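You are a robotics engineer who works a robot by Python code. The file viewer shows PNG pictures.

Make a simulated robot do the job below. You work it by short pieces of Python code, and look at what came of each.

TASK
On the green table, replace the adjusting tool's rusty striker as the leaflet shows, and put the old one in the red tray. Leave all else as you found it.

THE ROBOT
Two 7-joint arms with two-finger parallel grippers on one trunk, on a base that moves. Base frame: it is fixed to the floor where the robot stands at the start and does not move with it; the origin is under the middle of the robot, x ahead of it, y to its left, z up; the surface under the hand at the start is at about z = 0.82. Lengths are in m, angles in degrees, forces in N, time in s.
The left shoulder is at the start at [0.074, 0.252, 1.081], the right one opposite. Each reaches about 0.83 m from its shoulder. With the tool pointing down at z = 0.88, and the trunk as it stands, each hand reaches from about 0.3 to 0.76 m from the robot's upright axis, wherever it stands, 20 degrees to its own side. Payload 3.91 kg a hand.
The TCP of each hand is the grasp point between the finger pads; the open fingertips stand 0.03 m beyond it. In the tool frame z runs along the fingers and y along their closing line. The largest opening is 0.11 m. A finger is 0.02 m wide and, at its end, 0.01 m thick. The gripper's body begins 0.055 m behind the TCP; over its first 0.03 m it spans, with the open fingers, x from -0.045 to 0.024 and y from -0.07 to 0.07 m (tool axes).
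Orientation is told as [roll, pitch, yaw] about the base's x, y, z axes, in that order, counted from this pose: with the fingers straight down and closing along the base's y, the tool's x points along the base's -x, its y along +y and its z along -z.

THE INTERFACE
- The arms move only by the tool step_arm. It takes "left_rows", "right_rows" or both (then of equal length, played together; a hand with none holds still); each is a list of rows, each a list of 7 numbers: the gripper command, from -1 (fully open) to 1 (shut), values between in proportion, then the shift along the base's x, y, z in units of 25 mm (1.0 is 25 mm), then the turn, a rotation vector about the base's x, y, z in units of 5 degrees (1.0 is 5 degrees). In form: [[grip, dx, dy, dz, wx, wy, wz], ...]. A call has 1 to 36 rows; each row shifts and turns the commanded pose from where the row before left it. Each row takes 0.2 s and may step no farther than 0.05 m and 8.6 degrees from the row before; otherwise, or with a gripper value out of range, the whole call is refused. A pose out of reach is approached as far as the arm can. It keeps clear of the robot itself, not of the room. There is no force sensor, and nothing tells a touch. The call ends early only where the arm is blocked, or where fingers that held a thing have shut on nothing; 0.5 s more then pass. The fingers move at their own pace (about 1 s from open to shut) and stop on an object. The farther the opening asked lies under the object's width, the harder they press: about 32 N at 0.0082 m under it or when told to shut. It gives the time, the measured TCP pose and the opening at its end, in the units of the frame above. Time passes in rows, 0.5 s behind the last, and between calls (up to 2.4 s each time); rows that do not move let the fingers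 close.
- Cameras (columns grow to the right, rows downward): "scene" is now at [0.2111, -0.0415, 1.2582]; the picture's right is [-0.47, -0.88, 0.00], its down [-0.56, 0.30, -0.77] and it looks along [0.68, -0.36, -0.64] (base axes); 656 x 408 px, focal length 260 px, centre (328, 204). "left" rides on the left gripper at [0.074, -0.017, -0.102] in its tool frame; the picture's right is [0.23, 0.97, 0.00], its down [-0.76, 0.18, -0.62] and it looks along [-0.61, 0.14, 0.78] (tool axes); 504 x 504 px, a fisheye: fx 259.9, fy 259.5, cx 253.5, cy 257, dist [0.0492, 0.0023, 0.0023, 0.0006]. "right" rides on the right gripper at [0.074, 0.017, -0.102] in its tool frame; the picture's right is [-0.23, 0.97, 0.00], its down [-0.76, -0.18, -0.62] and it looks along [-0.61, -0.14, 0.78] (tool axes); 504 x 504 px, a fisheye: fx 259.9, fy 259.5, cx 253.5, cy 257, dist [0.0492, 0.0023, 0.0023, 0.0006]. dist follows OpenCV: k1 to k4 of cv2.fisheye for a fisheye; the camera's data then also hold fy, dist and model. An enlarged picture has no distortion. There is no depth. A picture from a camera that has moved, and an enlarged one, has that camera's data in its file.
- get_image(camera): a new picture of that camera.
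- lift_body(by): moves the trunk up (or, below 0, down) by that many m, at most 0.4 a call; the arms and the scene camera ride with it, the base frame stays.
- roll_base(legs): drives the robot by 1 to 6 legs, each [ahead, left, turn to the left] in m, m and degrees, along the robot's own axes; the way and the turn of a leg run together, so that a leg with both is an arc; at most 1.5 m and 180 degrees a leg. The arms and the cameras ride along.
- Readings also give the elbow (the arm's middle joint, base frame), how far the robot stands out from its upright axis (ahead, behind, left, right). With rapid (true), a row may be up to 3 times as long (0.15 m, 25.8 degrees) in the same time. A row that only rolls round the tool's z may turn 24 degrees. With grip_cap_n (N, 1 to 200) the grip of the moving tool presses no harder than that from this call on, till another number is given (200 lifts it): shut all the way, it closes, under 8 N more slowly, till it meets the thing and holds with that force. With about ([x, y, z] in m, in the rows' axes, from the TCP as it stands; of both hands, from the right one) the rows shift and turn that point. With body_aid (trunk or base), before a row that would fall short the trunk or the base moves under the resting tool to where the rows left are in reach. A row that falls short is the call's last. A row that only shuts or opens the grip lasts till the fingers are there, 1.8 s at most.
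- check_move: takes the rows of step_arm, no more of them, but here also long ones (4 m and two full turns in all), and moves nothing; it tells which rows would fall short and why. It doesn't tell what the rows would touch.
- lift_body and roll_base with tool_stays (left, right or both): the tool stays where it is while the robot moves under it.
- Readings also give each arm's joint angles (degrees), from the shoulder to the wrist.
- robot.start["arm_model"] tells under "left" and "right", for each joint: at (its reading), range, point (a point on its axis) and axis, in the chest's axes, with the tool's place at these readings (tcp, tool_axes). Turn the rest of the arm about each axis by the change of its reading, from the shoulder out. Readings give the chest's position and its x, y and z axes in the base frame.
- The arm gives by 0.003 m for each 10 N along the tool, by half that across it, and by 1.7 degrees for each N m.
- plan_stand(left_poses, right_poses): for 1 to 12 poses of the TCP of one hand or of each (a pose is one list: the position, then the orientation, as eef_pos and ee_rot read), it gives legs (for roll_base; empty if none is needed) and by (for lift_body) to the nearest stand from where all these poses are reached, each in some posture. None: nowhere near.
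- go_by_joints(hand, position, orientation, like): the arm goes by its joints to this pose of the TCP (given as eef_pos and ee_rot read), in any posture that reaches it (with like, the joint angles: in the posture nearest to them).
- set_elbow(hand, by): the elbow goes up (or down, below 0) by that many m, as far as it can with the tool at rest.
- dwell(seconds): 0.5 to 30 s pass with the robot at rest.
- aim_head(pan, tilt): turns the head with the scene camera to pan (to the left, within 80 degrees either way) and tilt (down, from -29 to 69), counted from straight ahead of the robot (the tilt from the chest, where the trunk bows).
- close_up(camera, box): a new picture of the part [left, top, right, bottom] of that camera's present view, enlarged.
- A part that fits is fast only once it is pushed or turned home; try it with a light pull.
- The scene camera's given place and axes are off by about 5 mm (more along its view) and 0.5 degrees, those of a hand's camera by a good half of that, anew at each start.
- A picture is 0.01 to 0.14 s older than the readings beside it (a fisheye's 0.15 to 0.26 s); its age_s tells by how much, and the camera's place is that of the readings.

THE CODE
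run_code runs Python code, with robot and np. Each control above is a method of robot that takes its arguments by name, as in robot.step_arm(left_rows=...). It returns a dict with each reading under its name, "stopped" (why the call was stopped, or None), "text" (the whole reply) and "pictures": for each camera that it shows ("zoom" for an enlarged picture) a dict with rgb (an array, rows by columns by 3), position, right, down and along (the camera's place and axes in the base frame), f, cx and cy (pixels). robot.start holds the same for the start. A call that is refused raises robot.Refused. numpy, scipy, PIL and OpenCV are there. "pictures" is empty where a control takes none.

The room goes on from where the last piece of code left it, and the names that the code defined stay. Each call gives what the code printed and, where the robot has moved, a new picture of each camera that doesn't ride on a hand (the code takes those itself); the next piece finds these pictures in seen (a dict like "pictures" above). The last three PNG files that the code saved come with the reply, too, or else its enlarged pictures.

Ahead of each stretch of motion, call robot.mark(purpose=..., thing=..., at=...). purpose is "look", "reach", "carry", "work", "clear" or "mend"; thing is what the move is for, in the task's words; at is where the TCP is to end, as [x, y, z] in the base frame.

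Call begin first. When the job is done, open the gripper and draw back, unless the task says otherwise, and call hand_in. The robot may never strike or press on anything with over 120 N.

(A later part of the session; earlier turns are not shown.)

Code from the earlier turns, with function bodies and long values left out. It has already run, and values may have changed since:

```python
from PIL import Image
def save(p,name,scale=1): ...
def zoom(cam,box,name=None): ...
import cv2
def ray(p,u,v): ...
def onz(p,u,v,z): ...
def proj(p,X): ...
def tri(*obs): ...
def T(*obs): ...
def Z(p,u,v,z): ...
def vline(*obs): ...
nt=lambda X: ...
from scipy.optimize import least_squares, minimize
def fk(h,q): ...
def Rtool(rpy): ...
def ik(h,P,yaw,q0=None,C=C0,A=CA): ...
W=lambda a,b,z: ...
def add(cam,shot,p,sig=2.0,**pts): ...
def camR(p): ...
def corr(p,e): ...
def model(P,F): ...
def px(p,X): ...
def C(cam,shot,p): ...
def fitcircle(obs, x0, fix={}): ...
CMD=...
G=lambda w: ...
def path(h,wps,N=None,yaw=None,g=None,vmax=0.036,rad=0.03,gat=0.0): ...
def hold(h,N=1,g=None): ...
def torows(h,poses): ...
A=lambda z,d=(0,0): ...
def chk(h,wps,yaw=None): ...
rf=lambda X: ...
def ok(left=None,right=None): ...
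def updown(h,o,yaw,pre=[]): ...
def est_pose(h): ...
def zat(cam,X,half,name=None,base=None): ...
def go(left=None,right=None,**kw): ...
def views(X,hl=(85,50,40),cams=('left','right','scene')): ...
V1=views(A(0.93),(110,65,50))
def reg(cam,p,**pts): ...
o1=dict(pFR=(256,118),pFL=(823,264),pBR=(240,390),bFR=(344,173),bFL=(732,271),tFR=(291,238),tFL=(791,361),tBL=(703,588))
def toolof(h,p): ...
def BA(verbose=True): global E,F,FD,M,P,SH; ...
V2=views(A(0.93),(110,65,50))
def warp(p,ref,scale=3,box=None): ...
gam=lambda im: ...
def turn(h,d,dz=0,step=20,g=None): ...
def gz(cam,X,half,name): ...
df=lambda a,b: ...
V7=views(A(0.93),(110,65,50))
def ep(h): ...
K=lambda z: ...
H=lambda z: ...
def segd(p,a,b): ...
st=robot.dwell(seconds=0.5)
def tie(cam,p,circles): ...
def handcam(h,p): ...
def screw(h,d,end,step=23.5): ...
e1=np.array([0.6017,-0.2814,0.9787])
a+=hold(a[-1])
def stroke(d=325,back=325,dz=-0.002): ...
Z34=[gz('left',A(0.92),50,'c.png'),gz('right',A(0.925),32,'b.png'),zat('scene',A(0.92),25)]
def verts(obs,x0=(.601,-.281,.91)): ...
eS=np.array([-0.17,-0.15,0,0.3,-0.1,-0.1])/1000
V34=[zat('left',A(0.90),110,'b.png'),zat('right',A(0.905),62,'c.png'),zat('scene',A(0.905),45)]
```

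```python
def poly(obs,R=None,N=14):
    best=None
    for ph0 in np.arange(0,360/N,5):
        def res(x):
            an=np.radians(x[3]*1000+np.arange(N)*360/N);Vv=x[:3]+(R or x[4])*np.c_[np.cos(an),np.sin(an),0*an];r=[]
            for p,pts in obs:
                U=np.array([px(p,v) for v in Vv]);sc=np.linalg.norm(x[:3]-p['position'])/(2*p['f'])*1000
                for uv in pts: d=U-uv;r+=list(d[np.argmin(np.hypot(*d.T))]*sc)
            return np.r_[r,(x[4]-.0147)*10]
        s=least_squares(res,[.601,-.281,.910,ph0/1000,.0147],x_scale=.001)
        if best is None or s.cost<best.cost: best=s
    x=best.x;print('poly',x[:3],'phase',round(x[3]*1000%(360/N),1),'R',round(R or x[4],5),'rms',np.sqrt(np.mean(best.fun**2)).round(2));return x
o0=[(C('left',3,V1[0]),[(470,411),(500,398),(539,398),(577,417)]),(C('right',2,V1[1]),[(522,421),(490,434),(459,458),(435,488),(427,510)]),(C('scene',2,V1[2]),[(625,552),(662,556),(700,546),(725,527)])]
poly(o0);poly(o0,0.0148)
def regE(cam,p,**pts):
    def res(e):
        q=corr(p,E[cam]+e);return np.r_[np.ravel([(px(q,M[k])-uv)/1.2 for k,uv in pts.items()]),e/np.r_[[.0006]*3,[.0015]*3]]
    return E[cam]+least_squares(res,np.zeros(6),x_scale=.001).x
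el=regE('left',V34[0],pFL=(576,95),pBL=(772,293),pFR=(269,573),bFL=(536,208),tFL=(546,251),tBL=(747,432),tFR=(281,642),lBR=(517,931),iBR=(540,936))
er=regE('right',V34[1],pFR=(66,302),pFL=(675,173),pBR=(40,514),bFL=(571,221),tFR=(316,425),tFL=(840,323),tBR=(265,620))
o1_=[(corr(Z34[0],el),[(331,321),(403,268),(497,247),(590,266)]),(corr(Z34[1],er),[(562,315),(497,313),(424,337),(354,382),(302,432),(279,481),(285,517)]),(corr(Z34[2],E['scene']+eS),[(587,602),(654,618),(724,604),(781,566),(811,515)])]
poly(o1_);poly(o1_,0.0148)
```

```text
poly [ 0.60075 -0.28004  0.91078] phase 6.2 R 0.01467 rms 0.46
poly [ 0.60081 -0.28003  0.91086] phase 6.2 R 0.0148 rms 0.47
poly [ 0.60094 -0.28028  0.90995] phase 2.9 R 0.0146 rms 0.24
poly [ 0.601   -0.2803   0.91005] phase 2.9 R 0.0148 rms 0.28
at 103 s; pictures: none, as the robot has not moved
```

```python
l0=reg('left',V1[0],**o1)
r0=reg('right',V1[1],pFR=(40,292),pFL=(570,174),pBR=(23,484),bFL=(483,216),tFR=(246,388),tFL=(691,296),tBR=(211,563))
s0=reg('scene',V1[2],pFR=(1004,705),pBL=(353,749),bFR=(915,723),tFR=(922,556),tFL=(504,758),tBL=(412,561),tBR=(808,383))
o0=[(l0,o0[0][1]),(r0,o0[1][1]),(s0,o0[2][1])];poly(o0);poly(o0,N=13);poly(o1_,N=13)
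def cmp(*ps,name='a.png'):
    now=zat('scene',A(0.93),50);box=(230,100,440,330)
    Image.fromarray(np.hstack([gam(warp(p,now,2.4,box)) for p in (*ps,now)])).save(name);return now
cmp(V2[2],V7[2]);
box=(190,170,330,290);Image.fromarray(np.hstack([gam(warp(V1[0],V1[0],5,box)),gam(warp(V1[1],V1[1],5,box))])).save('b.png')
```

```text
reg left [ 0.00012 -0.00019  0.00054  0.00059 -0.00019  0.00081] rms 0.59
reg right [ 0.00055 -0.00004  0.00035 -0.00014  0.0005  -0.00054] rms 1.3
reg scene [-0.       0.00006 -0.00001  0.00029 -0.00011 -0.00066] rms 0.8
poly [ 0.60094 -0.28056  0.90961] phase 5.4 R 0.01461 rms 0.49
poly [ 0.60001 -0.28068  0.90942] phase 19.2 R 0.01383 rms 0.52
poly [ 0.59999 -0.28039  0.90978] phase 16.7 R 0.01405 rms 0.54
at 103 s; pictures: a.png, b.png
```

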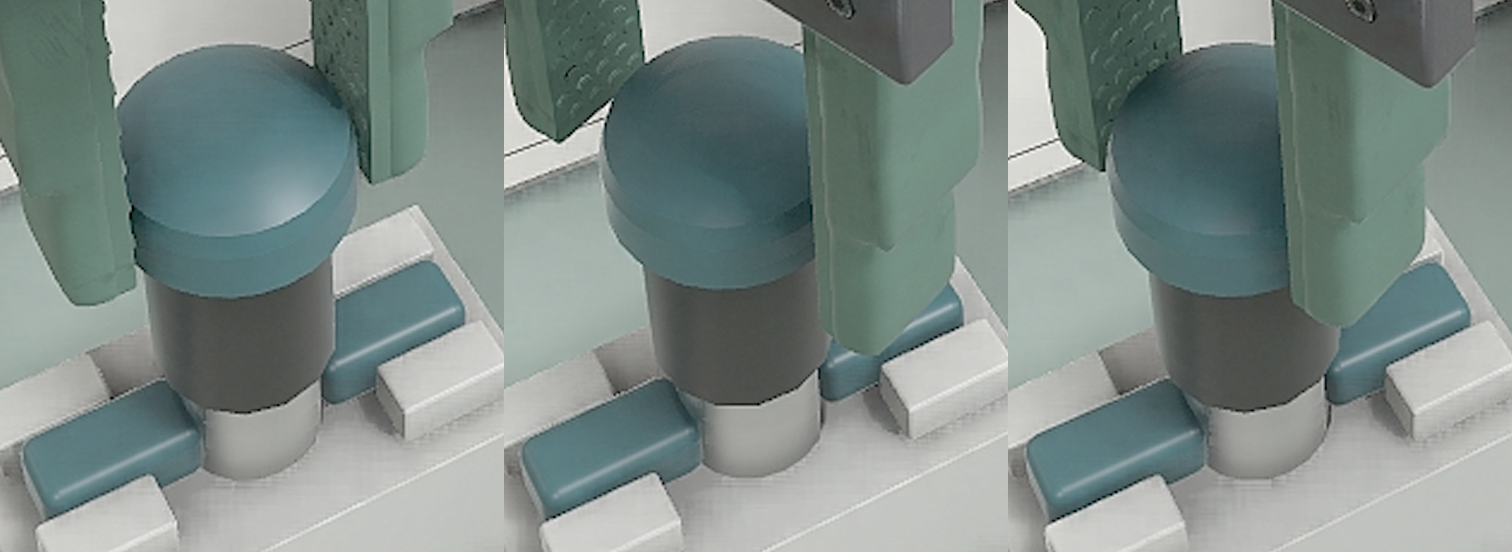

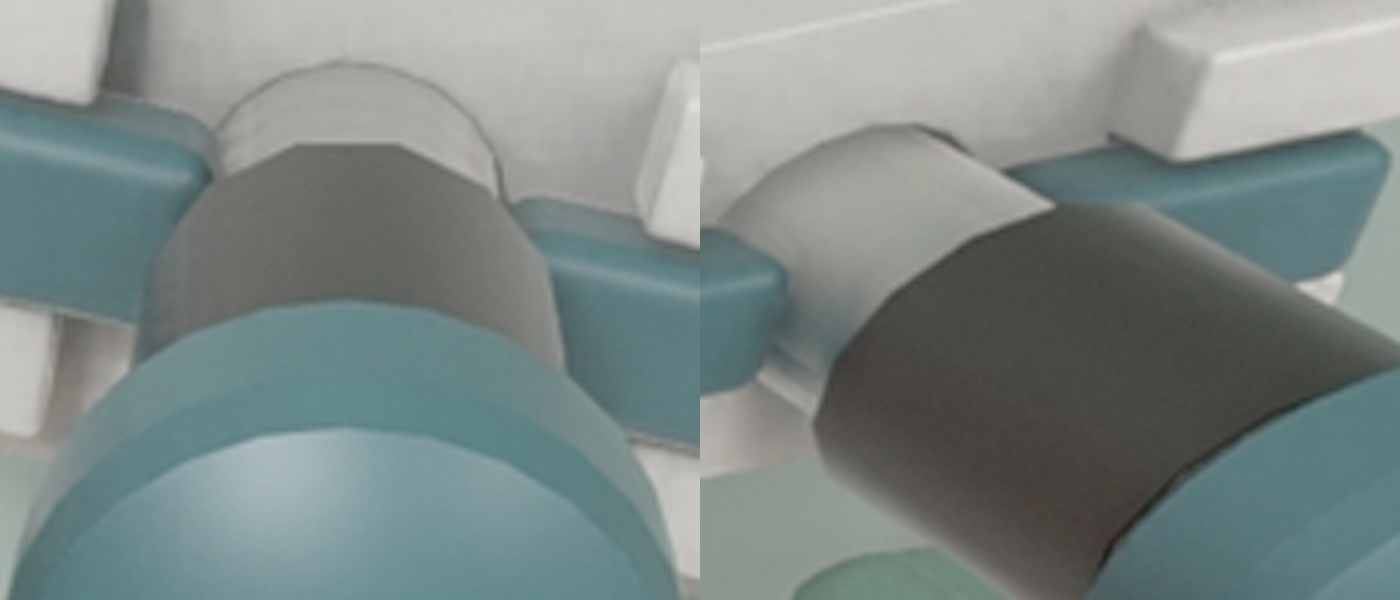

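```python
robot.mark(purpose='work',thing='black cap of the adjusting tool',at=[0.602,-0.2817,0.9733])
a=hold('left',1,G(0.05));a+=screw(a[-1],235,[0.6020,-0.2817,0.9747]);go(left=a)
a=hold('left',1,1.0);go(left=a);K35=gz('left',A(0.92),50,'a.png')
a=screw('left',-100,[0.602,-0.2817,0.9737],step=21);a+=screw(a[-1],-35,[0.602,-0.2817,0.9733],step=9);a+=hold(a[-1]);go(left=a);ep('left');print(CMD['left']['yaw'])
Z36=[gz('left',A(0.92),50,'b.png'),gz('right',A(0.925),32,'c.png'),zat('scene',A(0.92),25)]
```

```text
t 106.2 rows 12 stopped None chest [0.2888, -0.019, 1.0904]
  left cmd [ 0.602  -0.2817  0.9747] meas-cmd mm [-1.7  2.5  0.6] [0.1, 0.1, 147.7] w 0.0504 [136.6, -7.9, -92.8, 77.9, -74.0, 88.4, 74.3]
  right cmd [ 0.44286 -0.45282  0.995  ] meas-cmd mm [-0.7  0.2  1.8] [0.0, 0.2, -21.3] w 0.0397 [-16.4, 102.2, 65.9, 131.5, 108.1, -97.5, 52.9]
t 107.2 rows 1 stopped None chest [0.2888, -0.019, 1.0904]
  left cmd [ 0.602  -0.2817  0.9747] meas-cmd mm [-1.7  2.4  0.5] [0.1, 0.1, 147.7] w 0.0368 [136.5, -7.9, -92.8, 77.9, -74.0, 88.5, 74.3]
  right cmd [ 0.44286 -0.45282  0.995  ] meas-cmd mm [-0.7  0.2  1.7] [0.0, 0.2, -21.3] w 0.0397 [-16.4, 102.2, 65.9, 131.5, 108.1, -97.5, 52.9]
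t 109.8 rows 12 stopped None chest [0.2889, -0.0193, 1.0901]
  left cmd [ 0.602  -0.2817  0.9733] meas-cmd mm [-2.3  1.7  1.1] [-0.1, -0.2, 12.6] w 0.0363 [130.7, -8.1, -86.0, 77.9, -81.4, 94.5, -59.2]
  right cmd [ 0.44286 -0.45282  0.995  ] meas-cmd mm [-0.7  0.3  1.7] [0.0, 0.2, -21.3] w 0.0397 [-16.4, 102.2, 65.9, 131.5, 108.1, -97.6, 52.9]
left est-cmd mm [[-2.3, 1.7, 1.1], [-0.9, 2.0, 1.2]]
12.5
at 110 s; pictures: scene, a.png, b.png, c.png
```

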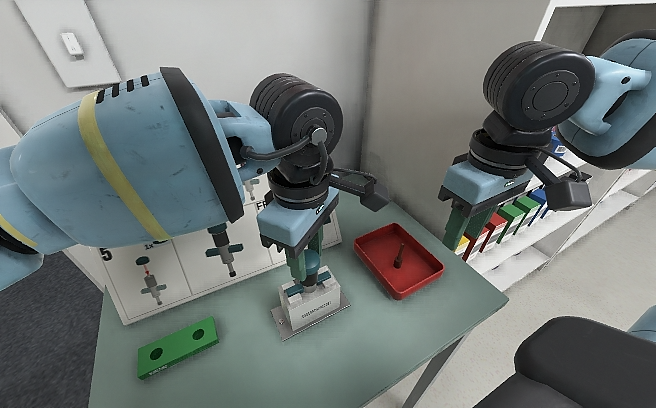

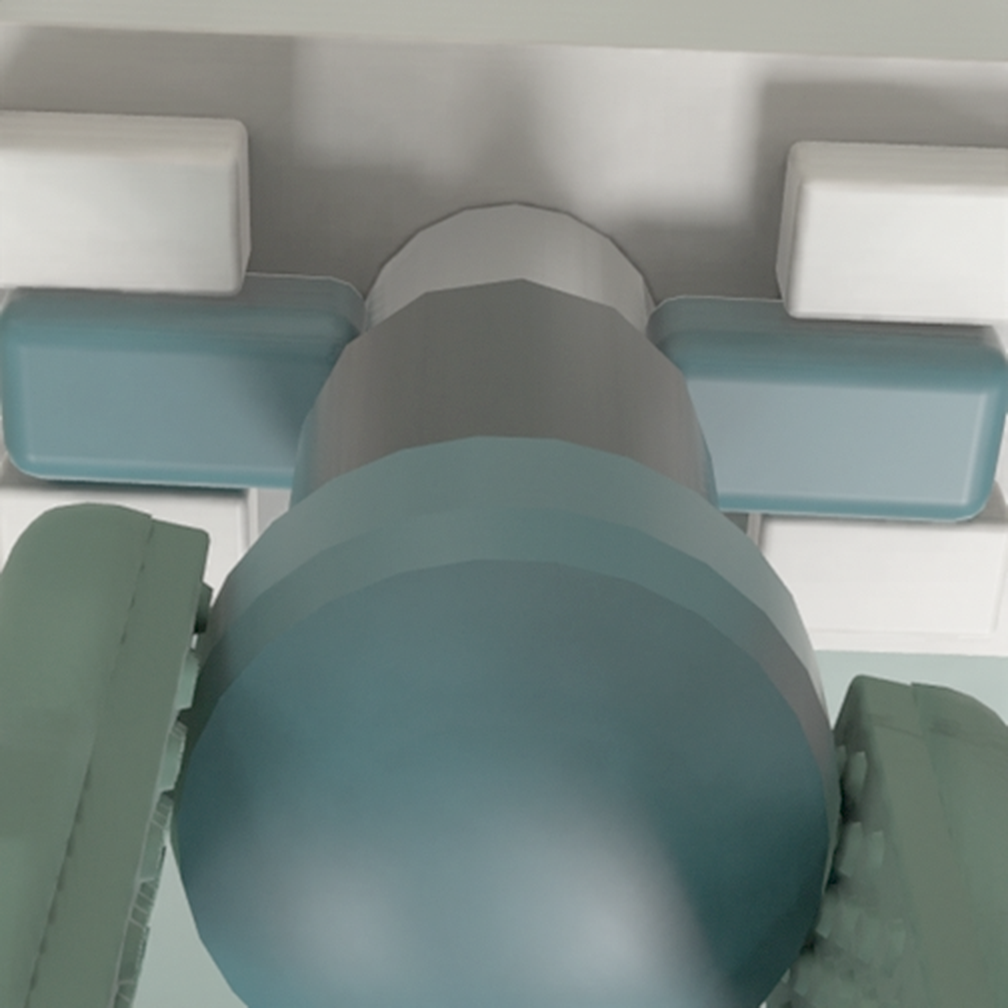

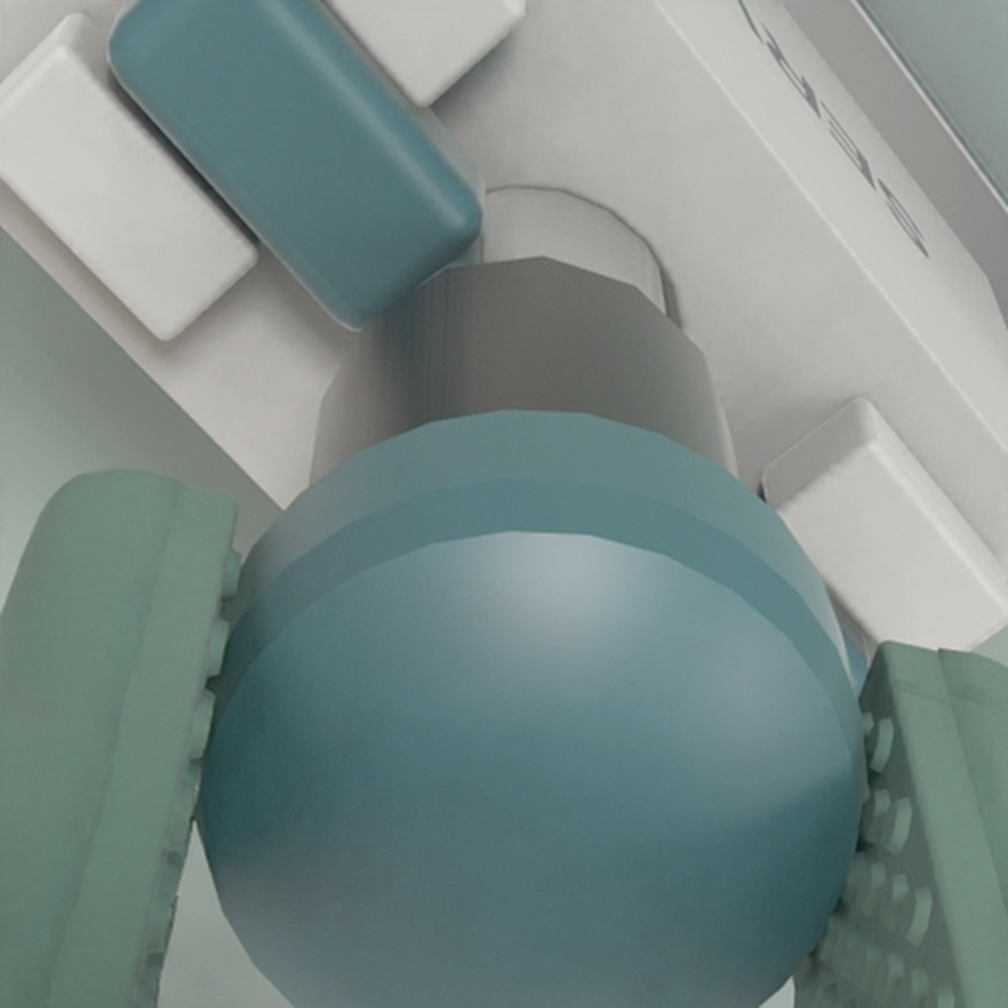

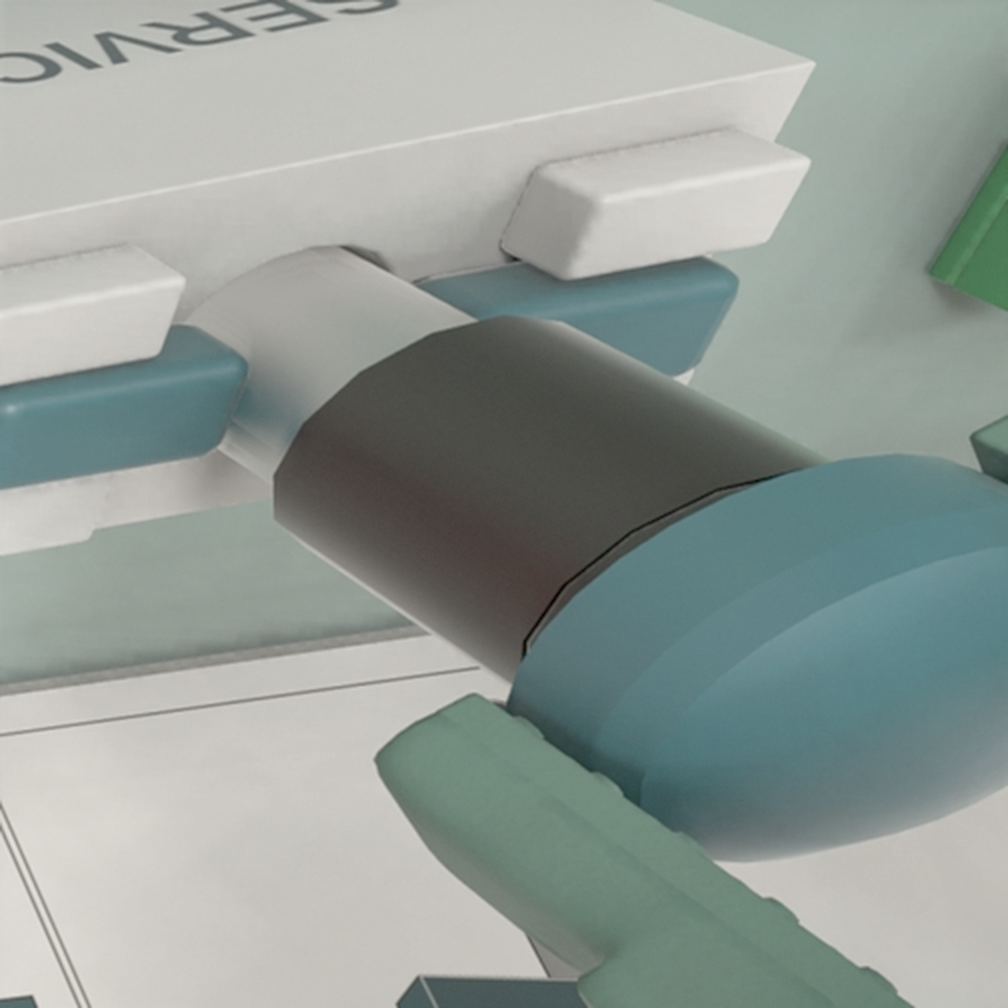

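```python
robot.mark(purpose='work',thing='black cap of the adjusting tool',at=[0.602,-0.2817,0.9731])
a=screw('left',-38,[0.602,-0.2817,0.9731],step=10);a+=hold(a[-1]);go(left=a);ep('left');print(CMD['left']['yaw'])
Z37=[gz('left',A(0.92),50,'a.png'),gz('right',A(0.925),32,'b.png'),gz('scene',A(0.92),25,'c.png')]
```

```text
t 111.2 rows 6 stopped None chest [0.2889, -0.0193, 1.0901]
  left cmd [ 0.602  -0.2817  0.9731] meas-cmd mm [-2.4  1.7  1. ] [0.0, 0.0, -25.5] w 0.0367 [129.3, -8.2, -84.4, 77.7, -82.9, 95.9, -97.3]
  right cmd [ 0.44286 -0.45282  0.995  ] meas-cmd mm [-0.8  0.2  1.7] [0.0, 0.2, -21.3] w 0.0397 [-16.3, 102.2, 65.9, 131.5, 108.1, -97.6, 52.9]
left est-cmd mm [[-2.4, 1.7, 1.0], [-2.9, 1.4, 0.7]]
-25.5
at 111 s; pictures: scene, a.png, b.png, c.png
```

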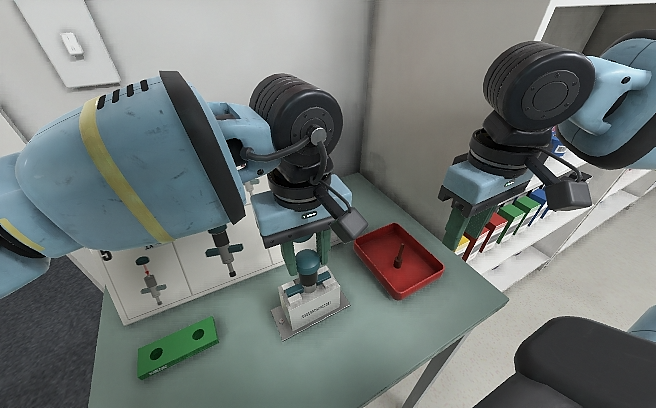

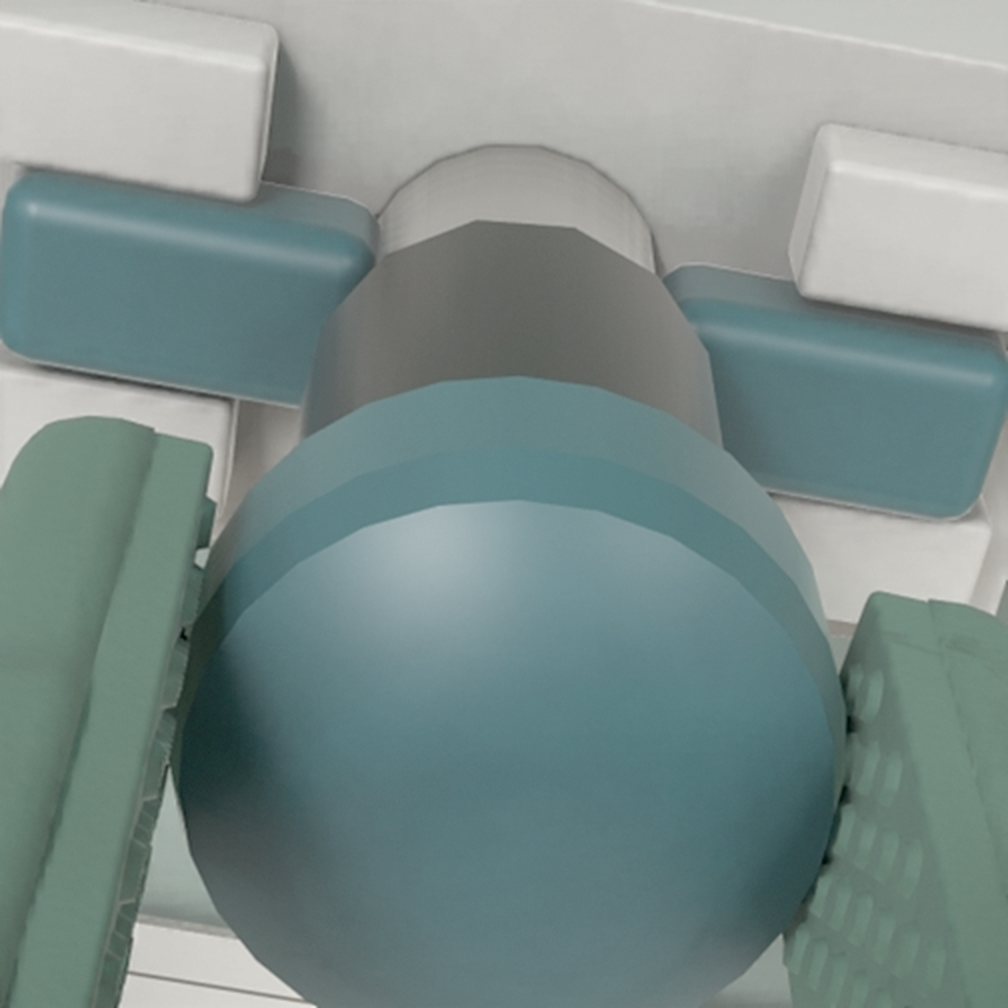

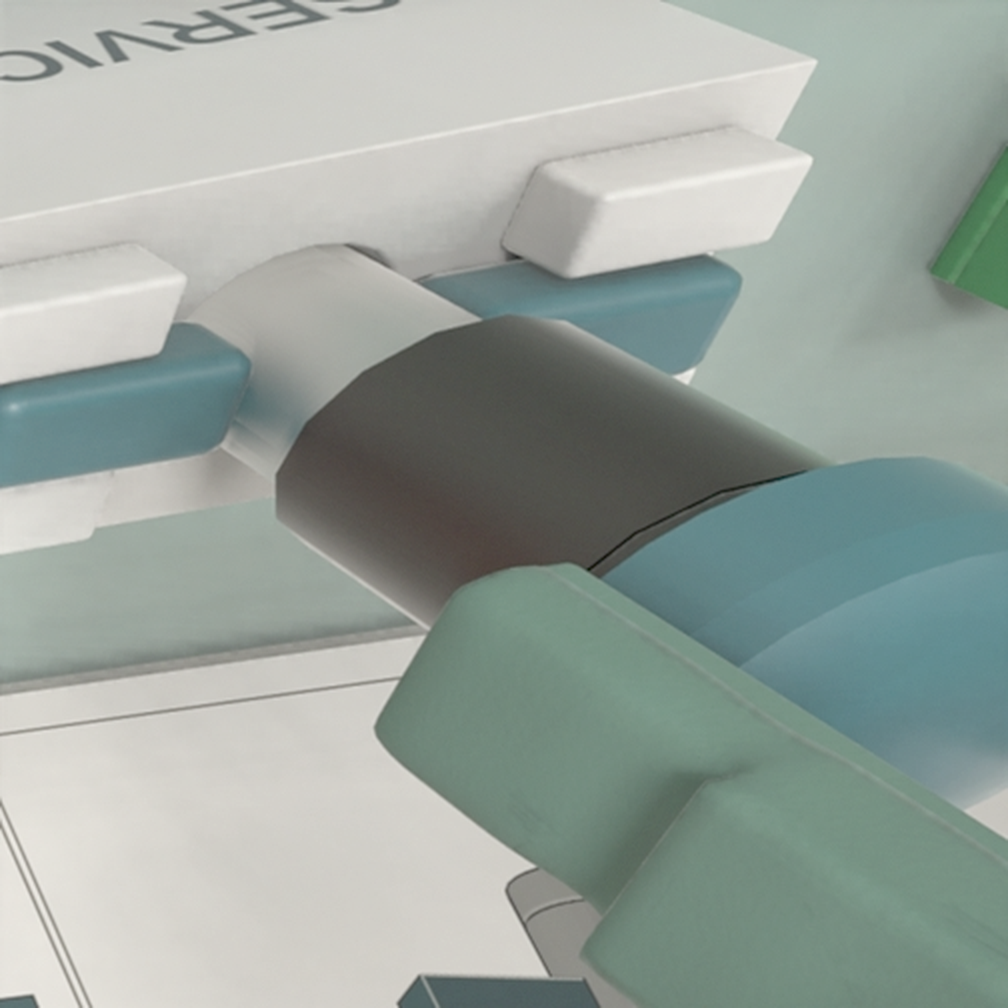

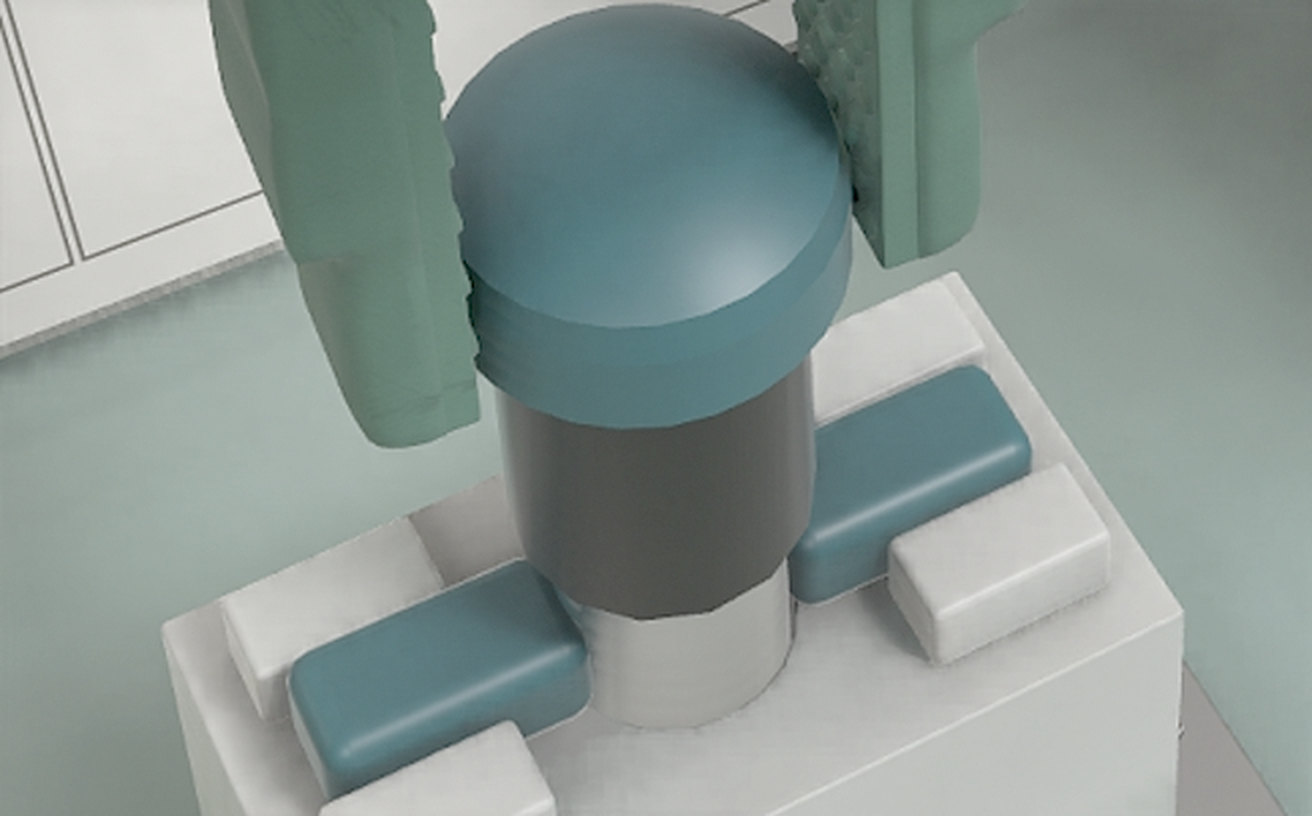

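```python
now=zat('scene',A(0.93),50);box=(200,95,470,390);sc=2.7
def align(a,b,mask):
    ga,gb=[cv2.GaussianBlur(cv2.cvtColor(x,cv2.COLOR_RGB2GRAY).astype(np.float32),(0,0),1.5) for x in (a,b)]
    Wm=np.eye(2,3,dtype=np.float32);cc,Wm=cv2.findTransformECC(ga,gb,Wm,cv2.MOTION_TRANSLATION,(3,200,1e-6),mask,1);return Wm[:,2],round(cc,3)
b=warp(now,now,sc,box)
def mk(*rs):
    m=np.zeros(b.shape[:2],np.uint8)
    for x0,y0,x1,y1 in rs: m[int((y0/2-box[1])*sc):int((y1/2-box[1])*sc),int((x0/2-box[0])*sc):int((x1/2-box[0])*sc)]=1
    return m
for nm,ref in (('V2',V2[2]),('V1',V1[2])):
    a=warp(ref,now,sc,box)
    for k,m in dict(jig=mk((490,640,620,760),(860,490,935,600),(404,530,440,600)),wingL=mk((475,515,600,610)),wingR=mk((750,410,852,475)),cap=mk((630,515,722,556)),pad=mk((590,380,720,455),(590,228,700,262))).items(): print(nm,k,align(a,b,m))
a=warp(V2[2],now,sc,box);Image.fromarray(np.hstack([gam(b),df(a,b)])).save('a.png')
print('px per mm up',(proj(now,A(0.911))-proj(now,A(0.91)))*sc)
V37=[zat('left',A(0.93),110,'b.png'),zat('right',A(0.905),62)]
```

```text
V2 jig (array([-0.195  , -1.60421], dtype=float32), 0.982)
V2 wingL (array([-2.33011, -3.82927], dtype=float32), 0.969)
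V2 wingR (array([-2.34123, -0.41001], dtype=float32), 0.99)
V2 cap (array([-4.79063, -0.99414], dtype=float32), 0.986)
V2 pad (array([-3.41943, -0.10889], dtype=float32), 0.993)
V1 jig (array([-0.24728, -1.16213], dtype=float32), 0.979)
V1 wingL (array([-0.80032, -2.67784], dtype=float32), 0.986)
V1 wingR (array([ 1.07512, -0.50482], dtype=float32), 0.983)
V1 cap (array([ 0.17907, -0.04124], dtype=float32), 0.985)
V1 pad (array([1.98578, 0.44524], dtype=float32), 0.978)
px per mm up [-0.35812 -4.17526]
at 111 s; pictures: a.png, b.png
```

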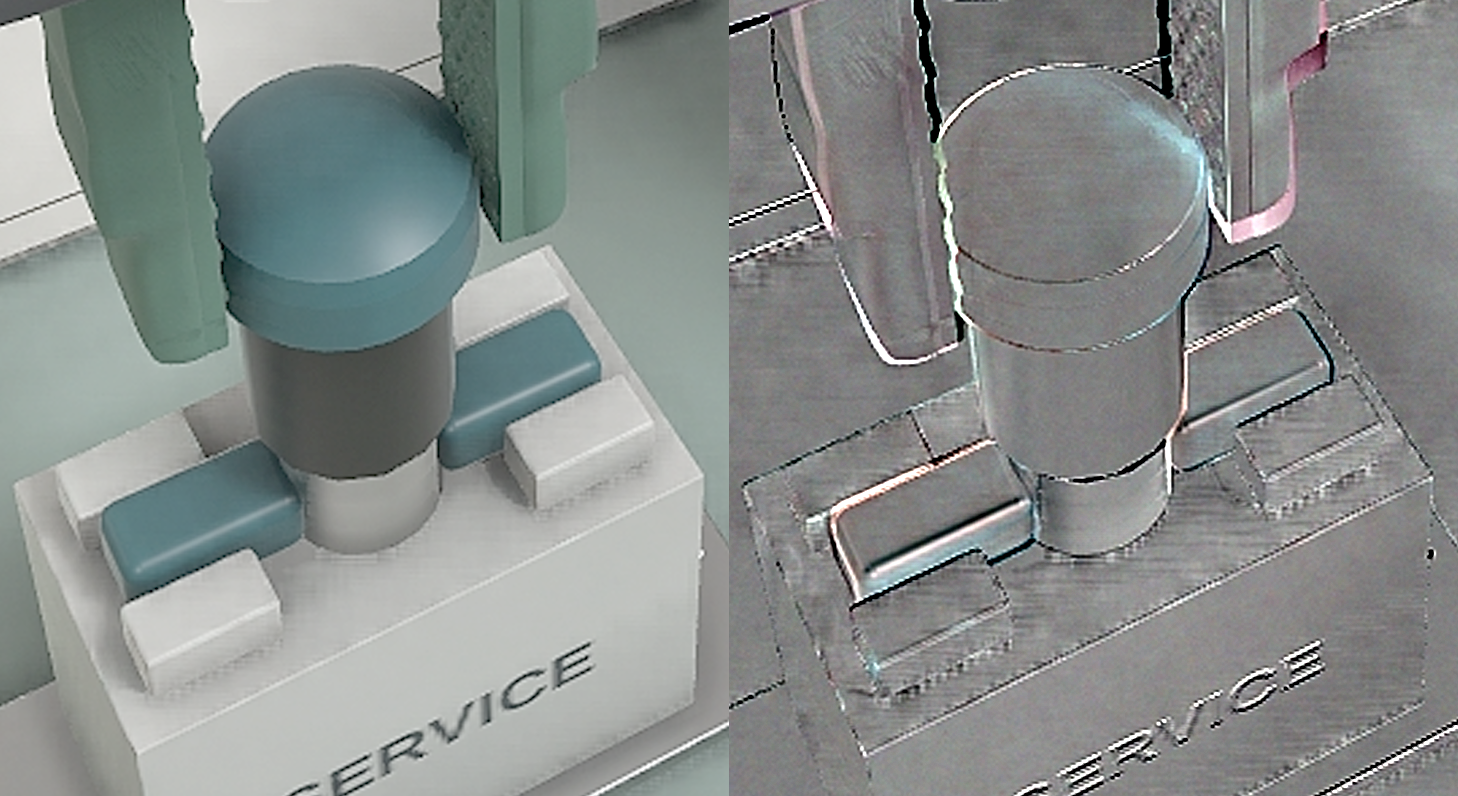

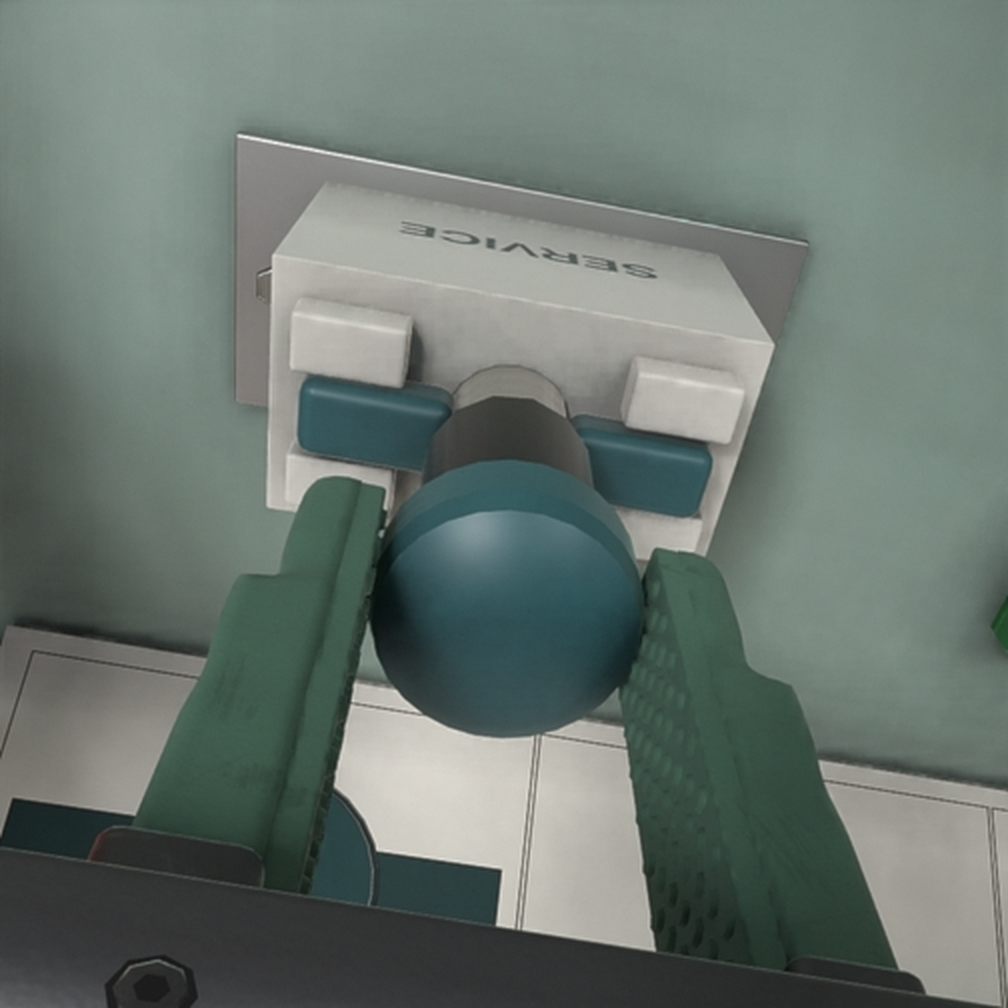

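```python
robot.mark(purpose='work',thing='black cap of the adjusting tool',at=[0.6027,-0.2822,0.978])
a=path('left',[[0.6027,-0.2822,0.978]],N=3);a+=hold(a[-1]);go(left=a);ep('left')
Z38=gz('right',A(0.925),32,'a.png')
up=zat('scene',A(0.93),50);a=warp(now,now,sc,box);b=warp(up,now,sc,box)
for k,m in dict(jig=mk((490,640,620,760),(860,490,935,600),(404,530,440,600)),wingL=mk((475,505,600,590)),wingR=mk((750,400,852,460)),cap=mk((630,505,722,556)),pad=mk((590,370,720,455),(590,218,700,262))).items():
    try: print(k,align(a,b,m))
    except Exception as ex: print(k,'fail')
Image.fromarray(np.hstack([gam(b),df(a,b)])).save('b.png')
```

```text
t 112.2 rows 4 stopped None chest [0.2889, -0.0194, 1.0901]
  left cmd [ 0.6027 -0.2822  0.978 ] meas-cmd mm [-3.1  2.3 -0.2] [-0.2, 0.3, -25.5] w 0.0367 [129.6, -8.2, -84.1, 77.5, -82.5, 96.2, -97.5]
  right cmd [ 0.44286 -0.45282  0.995  ] meas-cmd mm [-0.8  0.1  1.7] [0.0, 0.2, -21.3] w 0.0397 [-16.3, 102.2, 65.9, 131.5, 108.1, -97.6, 52.9]
left est-cmd mm [[-3.1, 2.3, -0.2], [-1.1, 2.9, -0.4]]
jig (array([-0.39438,  0.07239], dtype=float32), 0.986)
wingL (array([ -4.8537 , -12.70635], dtype=float32), 0.981)
wingR (array([ -0.35744, -13.11823], dtype=float32), 0.965)
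cap (array([ -1.84882, -15.7027 ], dtype=float32), 0.995)
pad (array([ -3.98173, -19.25565], dtype=float32), 0.992)
at 112 s; pictures: scene, a.png, b.png
```

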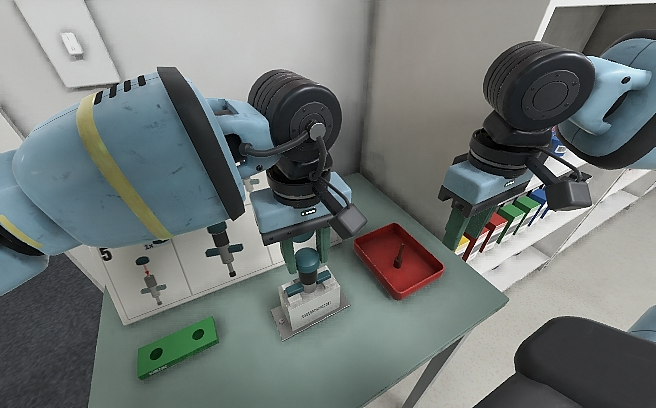

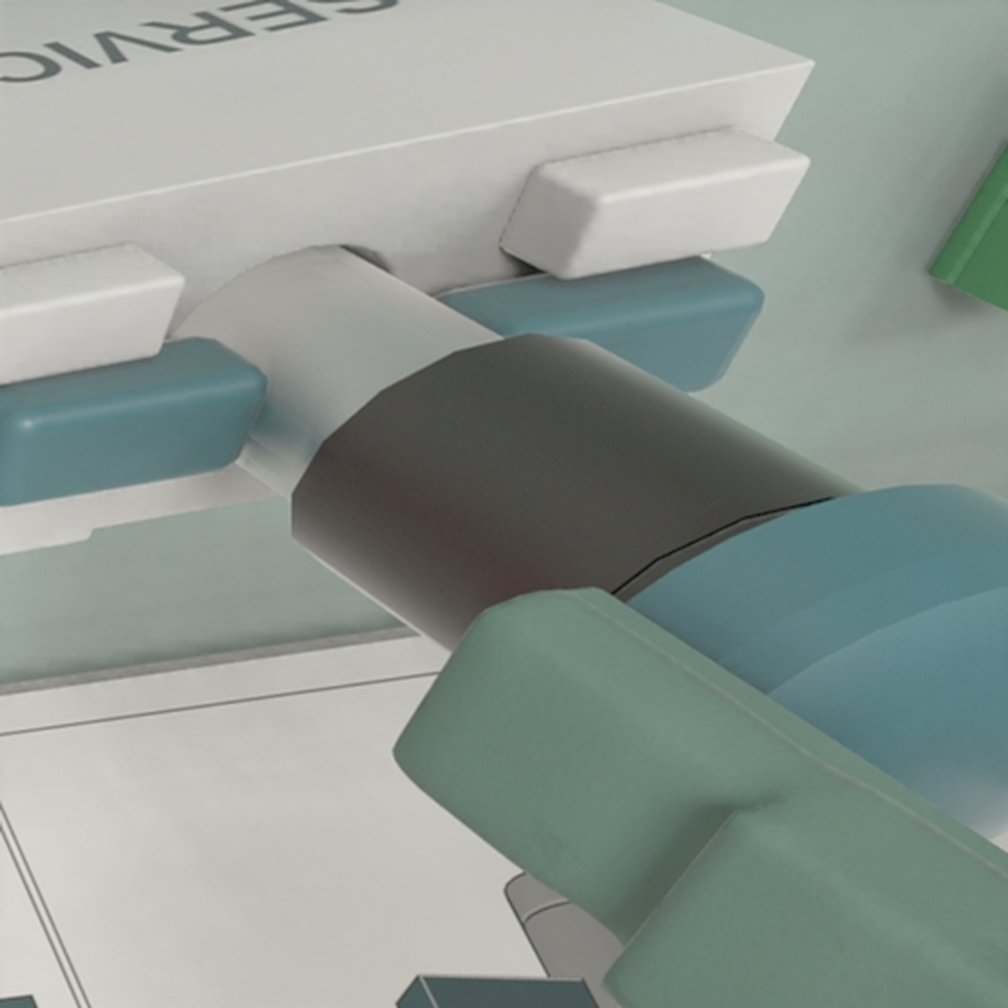

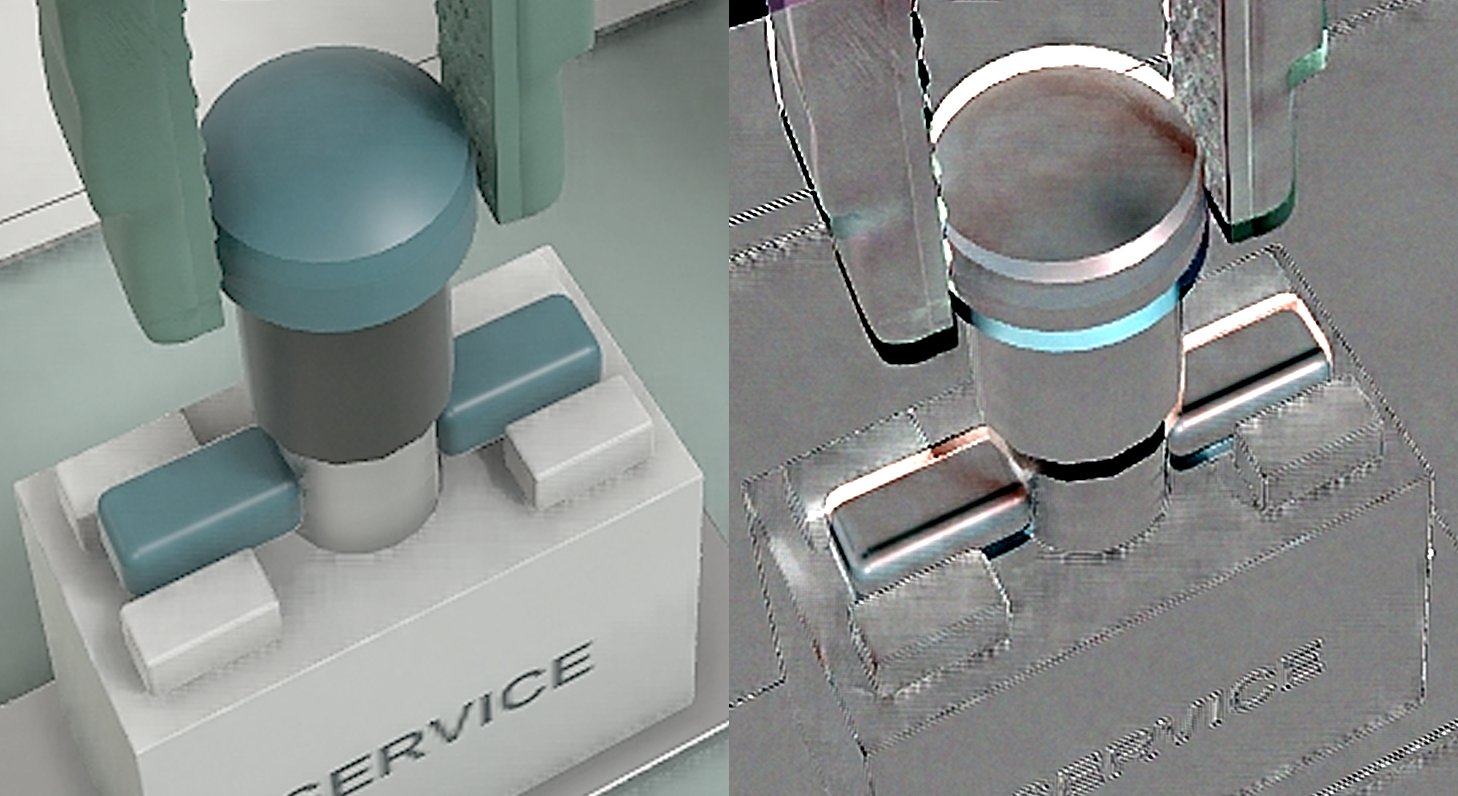

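```python
pe=np.array([0.6030,-0.2825,0.9735])
robot.mark(purpose='carry',thing='adjusting tool',at=pe.tolist())
go(left=path('left',[pe],N=3))
END=W(0.62,0.14,1.05)
robot.mark(purpose='clear',thing='adjusting tool',at=END.tolist())
a=hold('left',1,G(0.06));a+=path(a[-1],[pe+[0,0,0.055],END],rad=[(0.028,0.05)],g=-1.0,yaw=-21.5)
go(left=a,right=hold('right',1)+hold('right',1,-1.0))
fin=zat('scene',A(0.93),50);a=warp(V1[2],now,sc,box);b=warp(fin,now,sc,box)
for k,m in dict(jig=mk((490,640,620,760),(860,490,935,600),(404,530,440,600)),wingL=mk((475,515,600,610)),wingR=mk((750,410,852,475)),cap=mk((630,515,722,556)),pad=mk((590,380,720,455),(590,228,700,262))).items(): print(k,align(a,b,m))
zoom('scene',[110,190,460,408],'a.png');gz('right',A(0.925),45,'b.png');Image.fromarray(np.hstack([gam(a),gam(b)])).save('c.png')
```

```text
t 113.1 rows 3 stopped None chest [0.2889, -0.0193, 1.0901]
  left cmd [ 0.603  -0.2825  0.9735] meas-cmd mm [-3.   1.2  2.1] [-0.1, 0.2, -25.5] w 0.0367 [129.3, -8.3, -84.4, 77.4, -82.8, 96.0, -97.5]
  right cmd [ 0.44286 -0.45282  0.995  ] meas-cmd mm [-0.7  0.2  1.7] [0.0, 0.2, -21.3] w 0.0397 [-16.4, 102.2, 65.9, 131.5, 108.1, -97.6, 52.9]
t 115.9 rows 11 stopped None chest [0.2889, -0.0193, 1.0904]
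  left cmd [ 0.62817 -0.09697  1.05   ] meas-cmd mm [-1.5  2.7  1.6] [-0.4, 0.0, -21.5] w 0.11 [137.2, 23.2, -78.6, 110.9, -69.4, 100.4, -88.9]
  right cmd [ 0.44286 -0.45282  0.995  ] meas-cmd mm [-0.7  0.2  1.7] [0.0, 0.2, -21.3] w 0.1099 [-16.4, 102.2, 65.8, 131.5, 108.1, -97.5, 52.9]
jig (array([ 0.03548, -0.9449 ], dtype=float32), 0.97)
wingL (array([ 0.2734 , -2.50897], dtype=float32), 0.982)
wingR (array([ 2.66758, -0.85183], dtype=float32), 0.983)
cap (array([ 2.22008, -1.98847], dtype=float32), 0.986)
pad (array([ 2.55124, -2.15442], dtype=float32), 0.993)
at 116 s; pictures: scene, a.png, b.png, c.png
```

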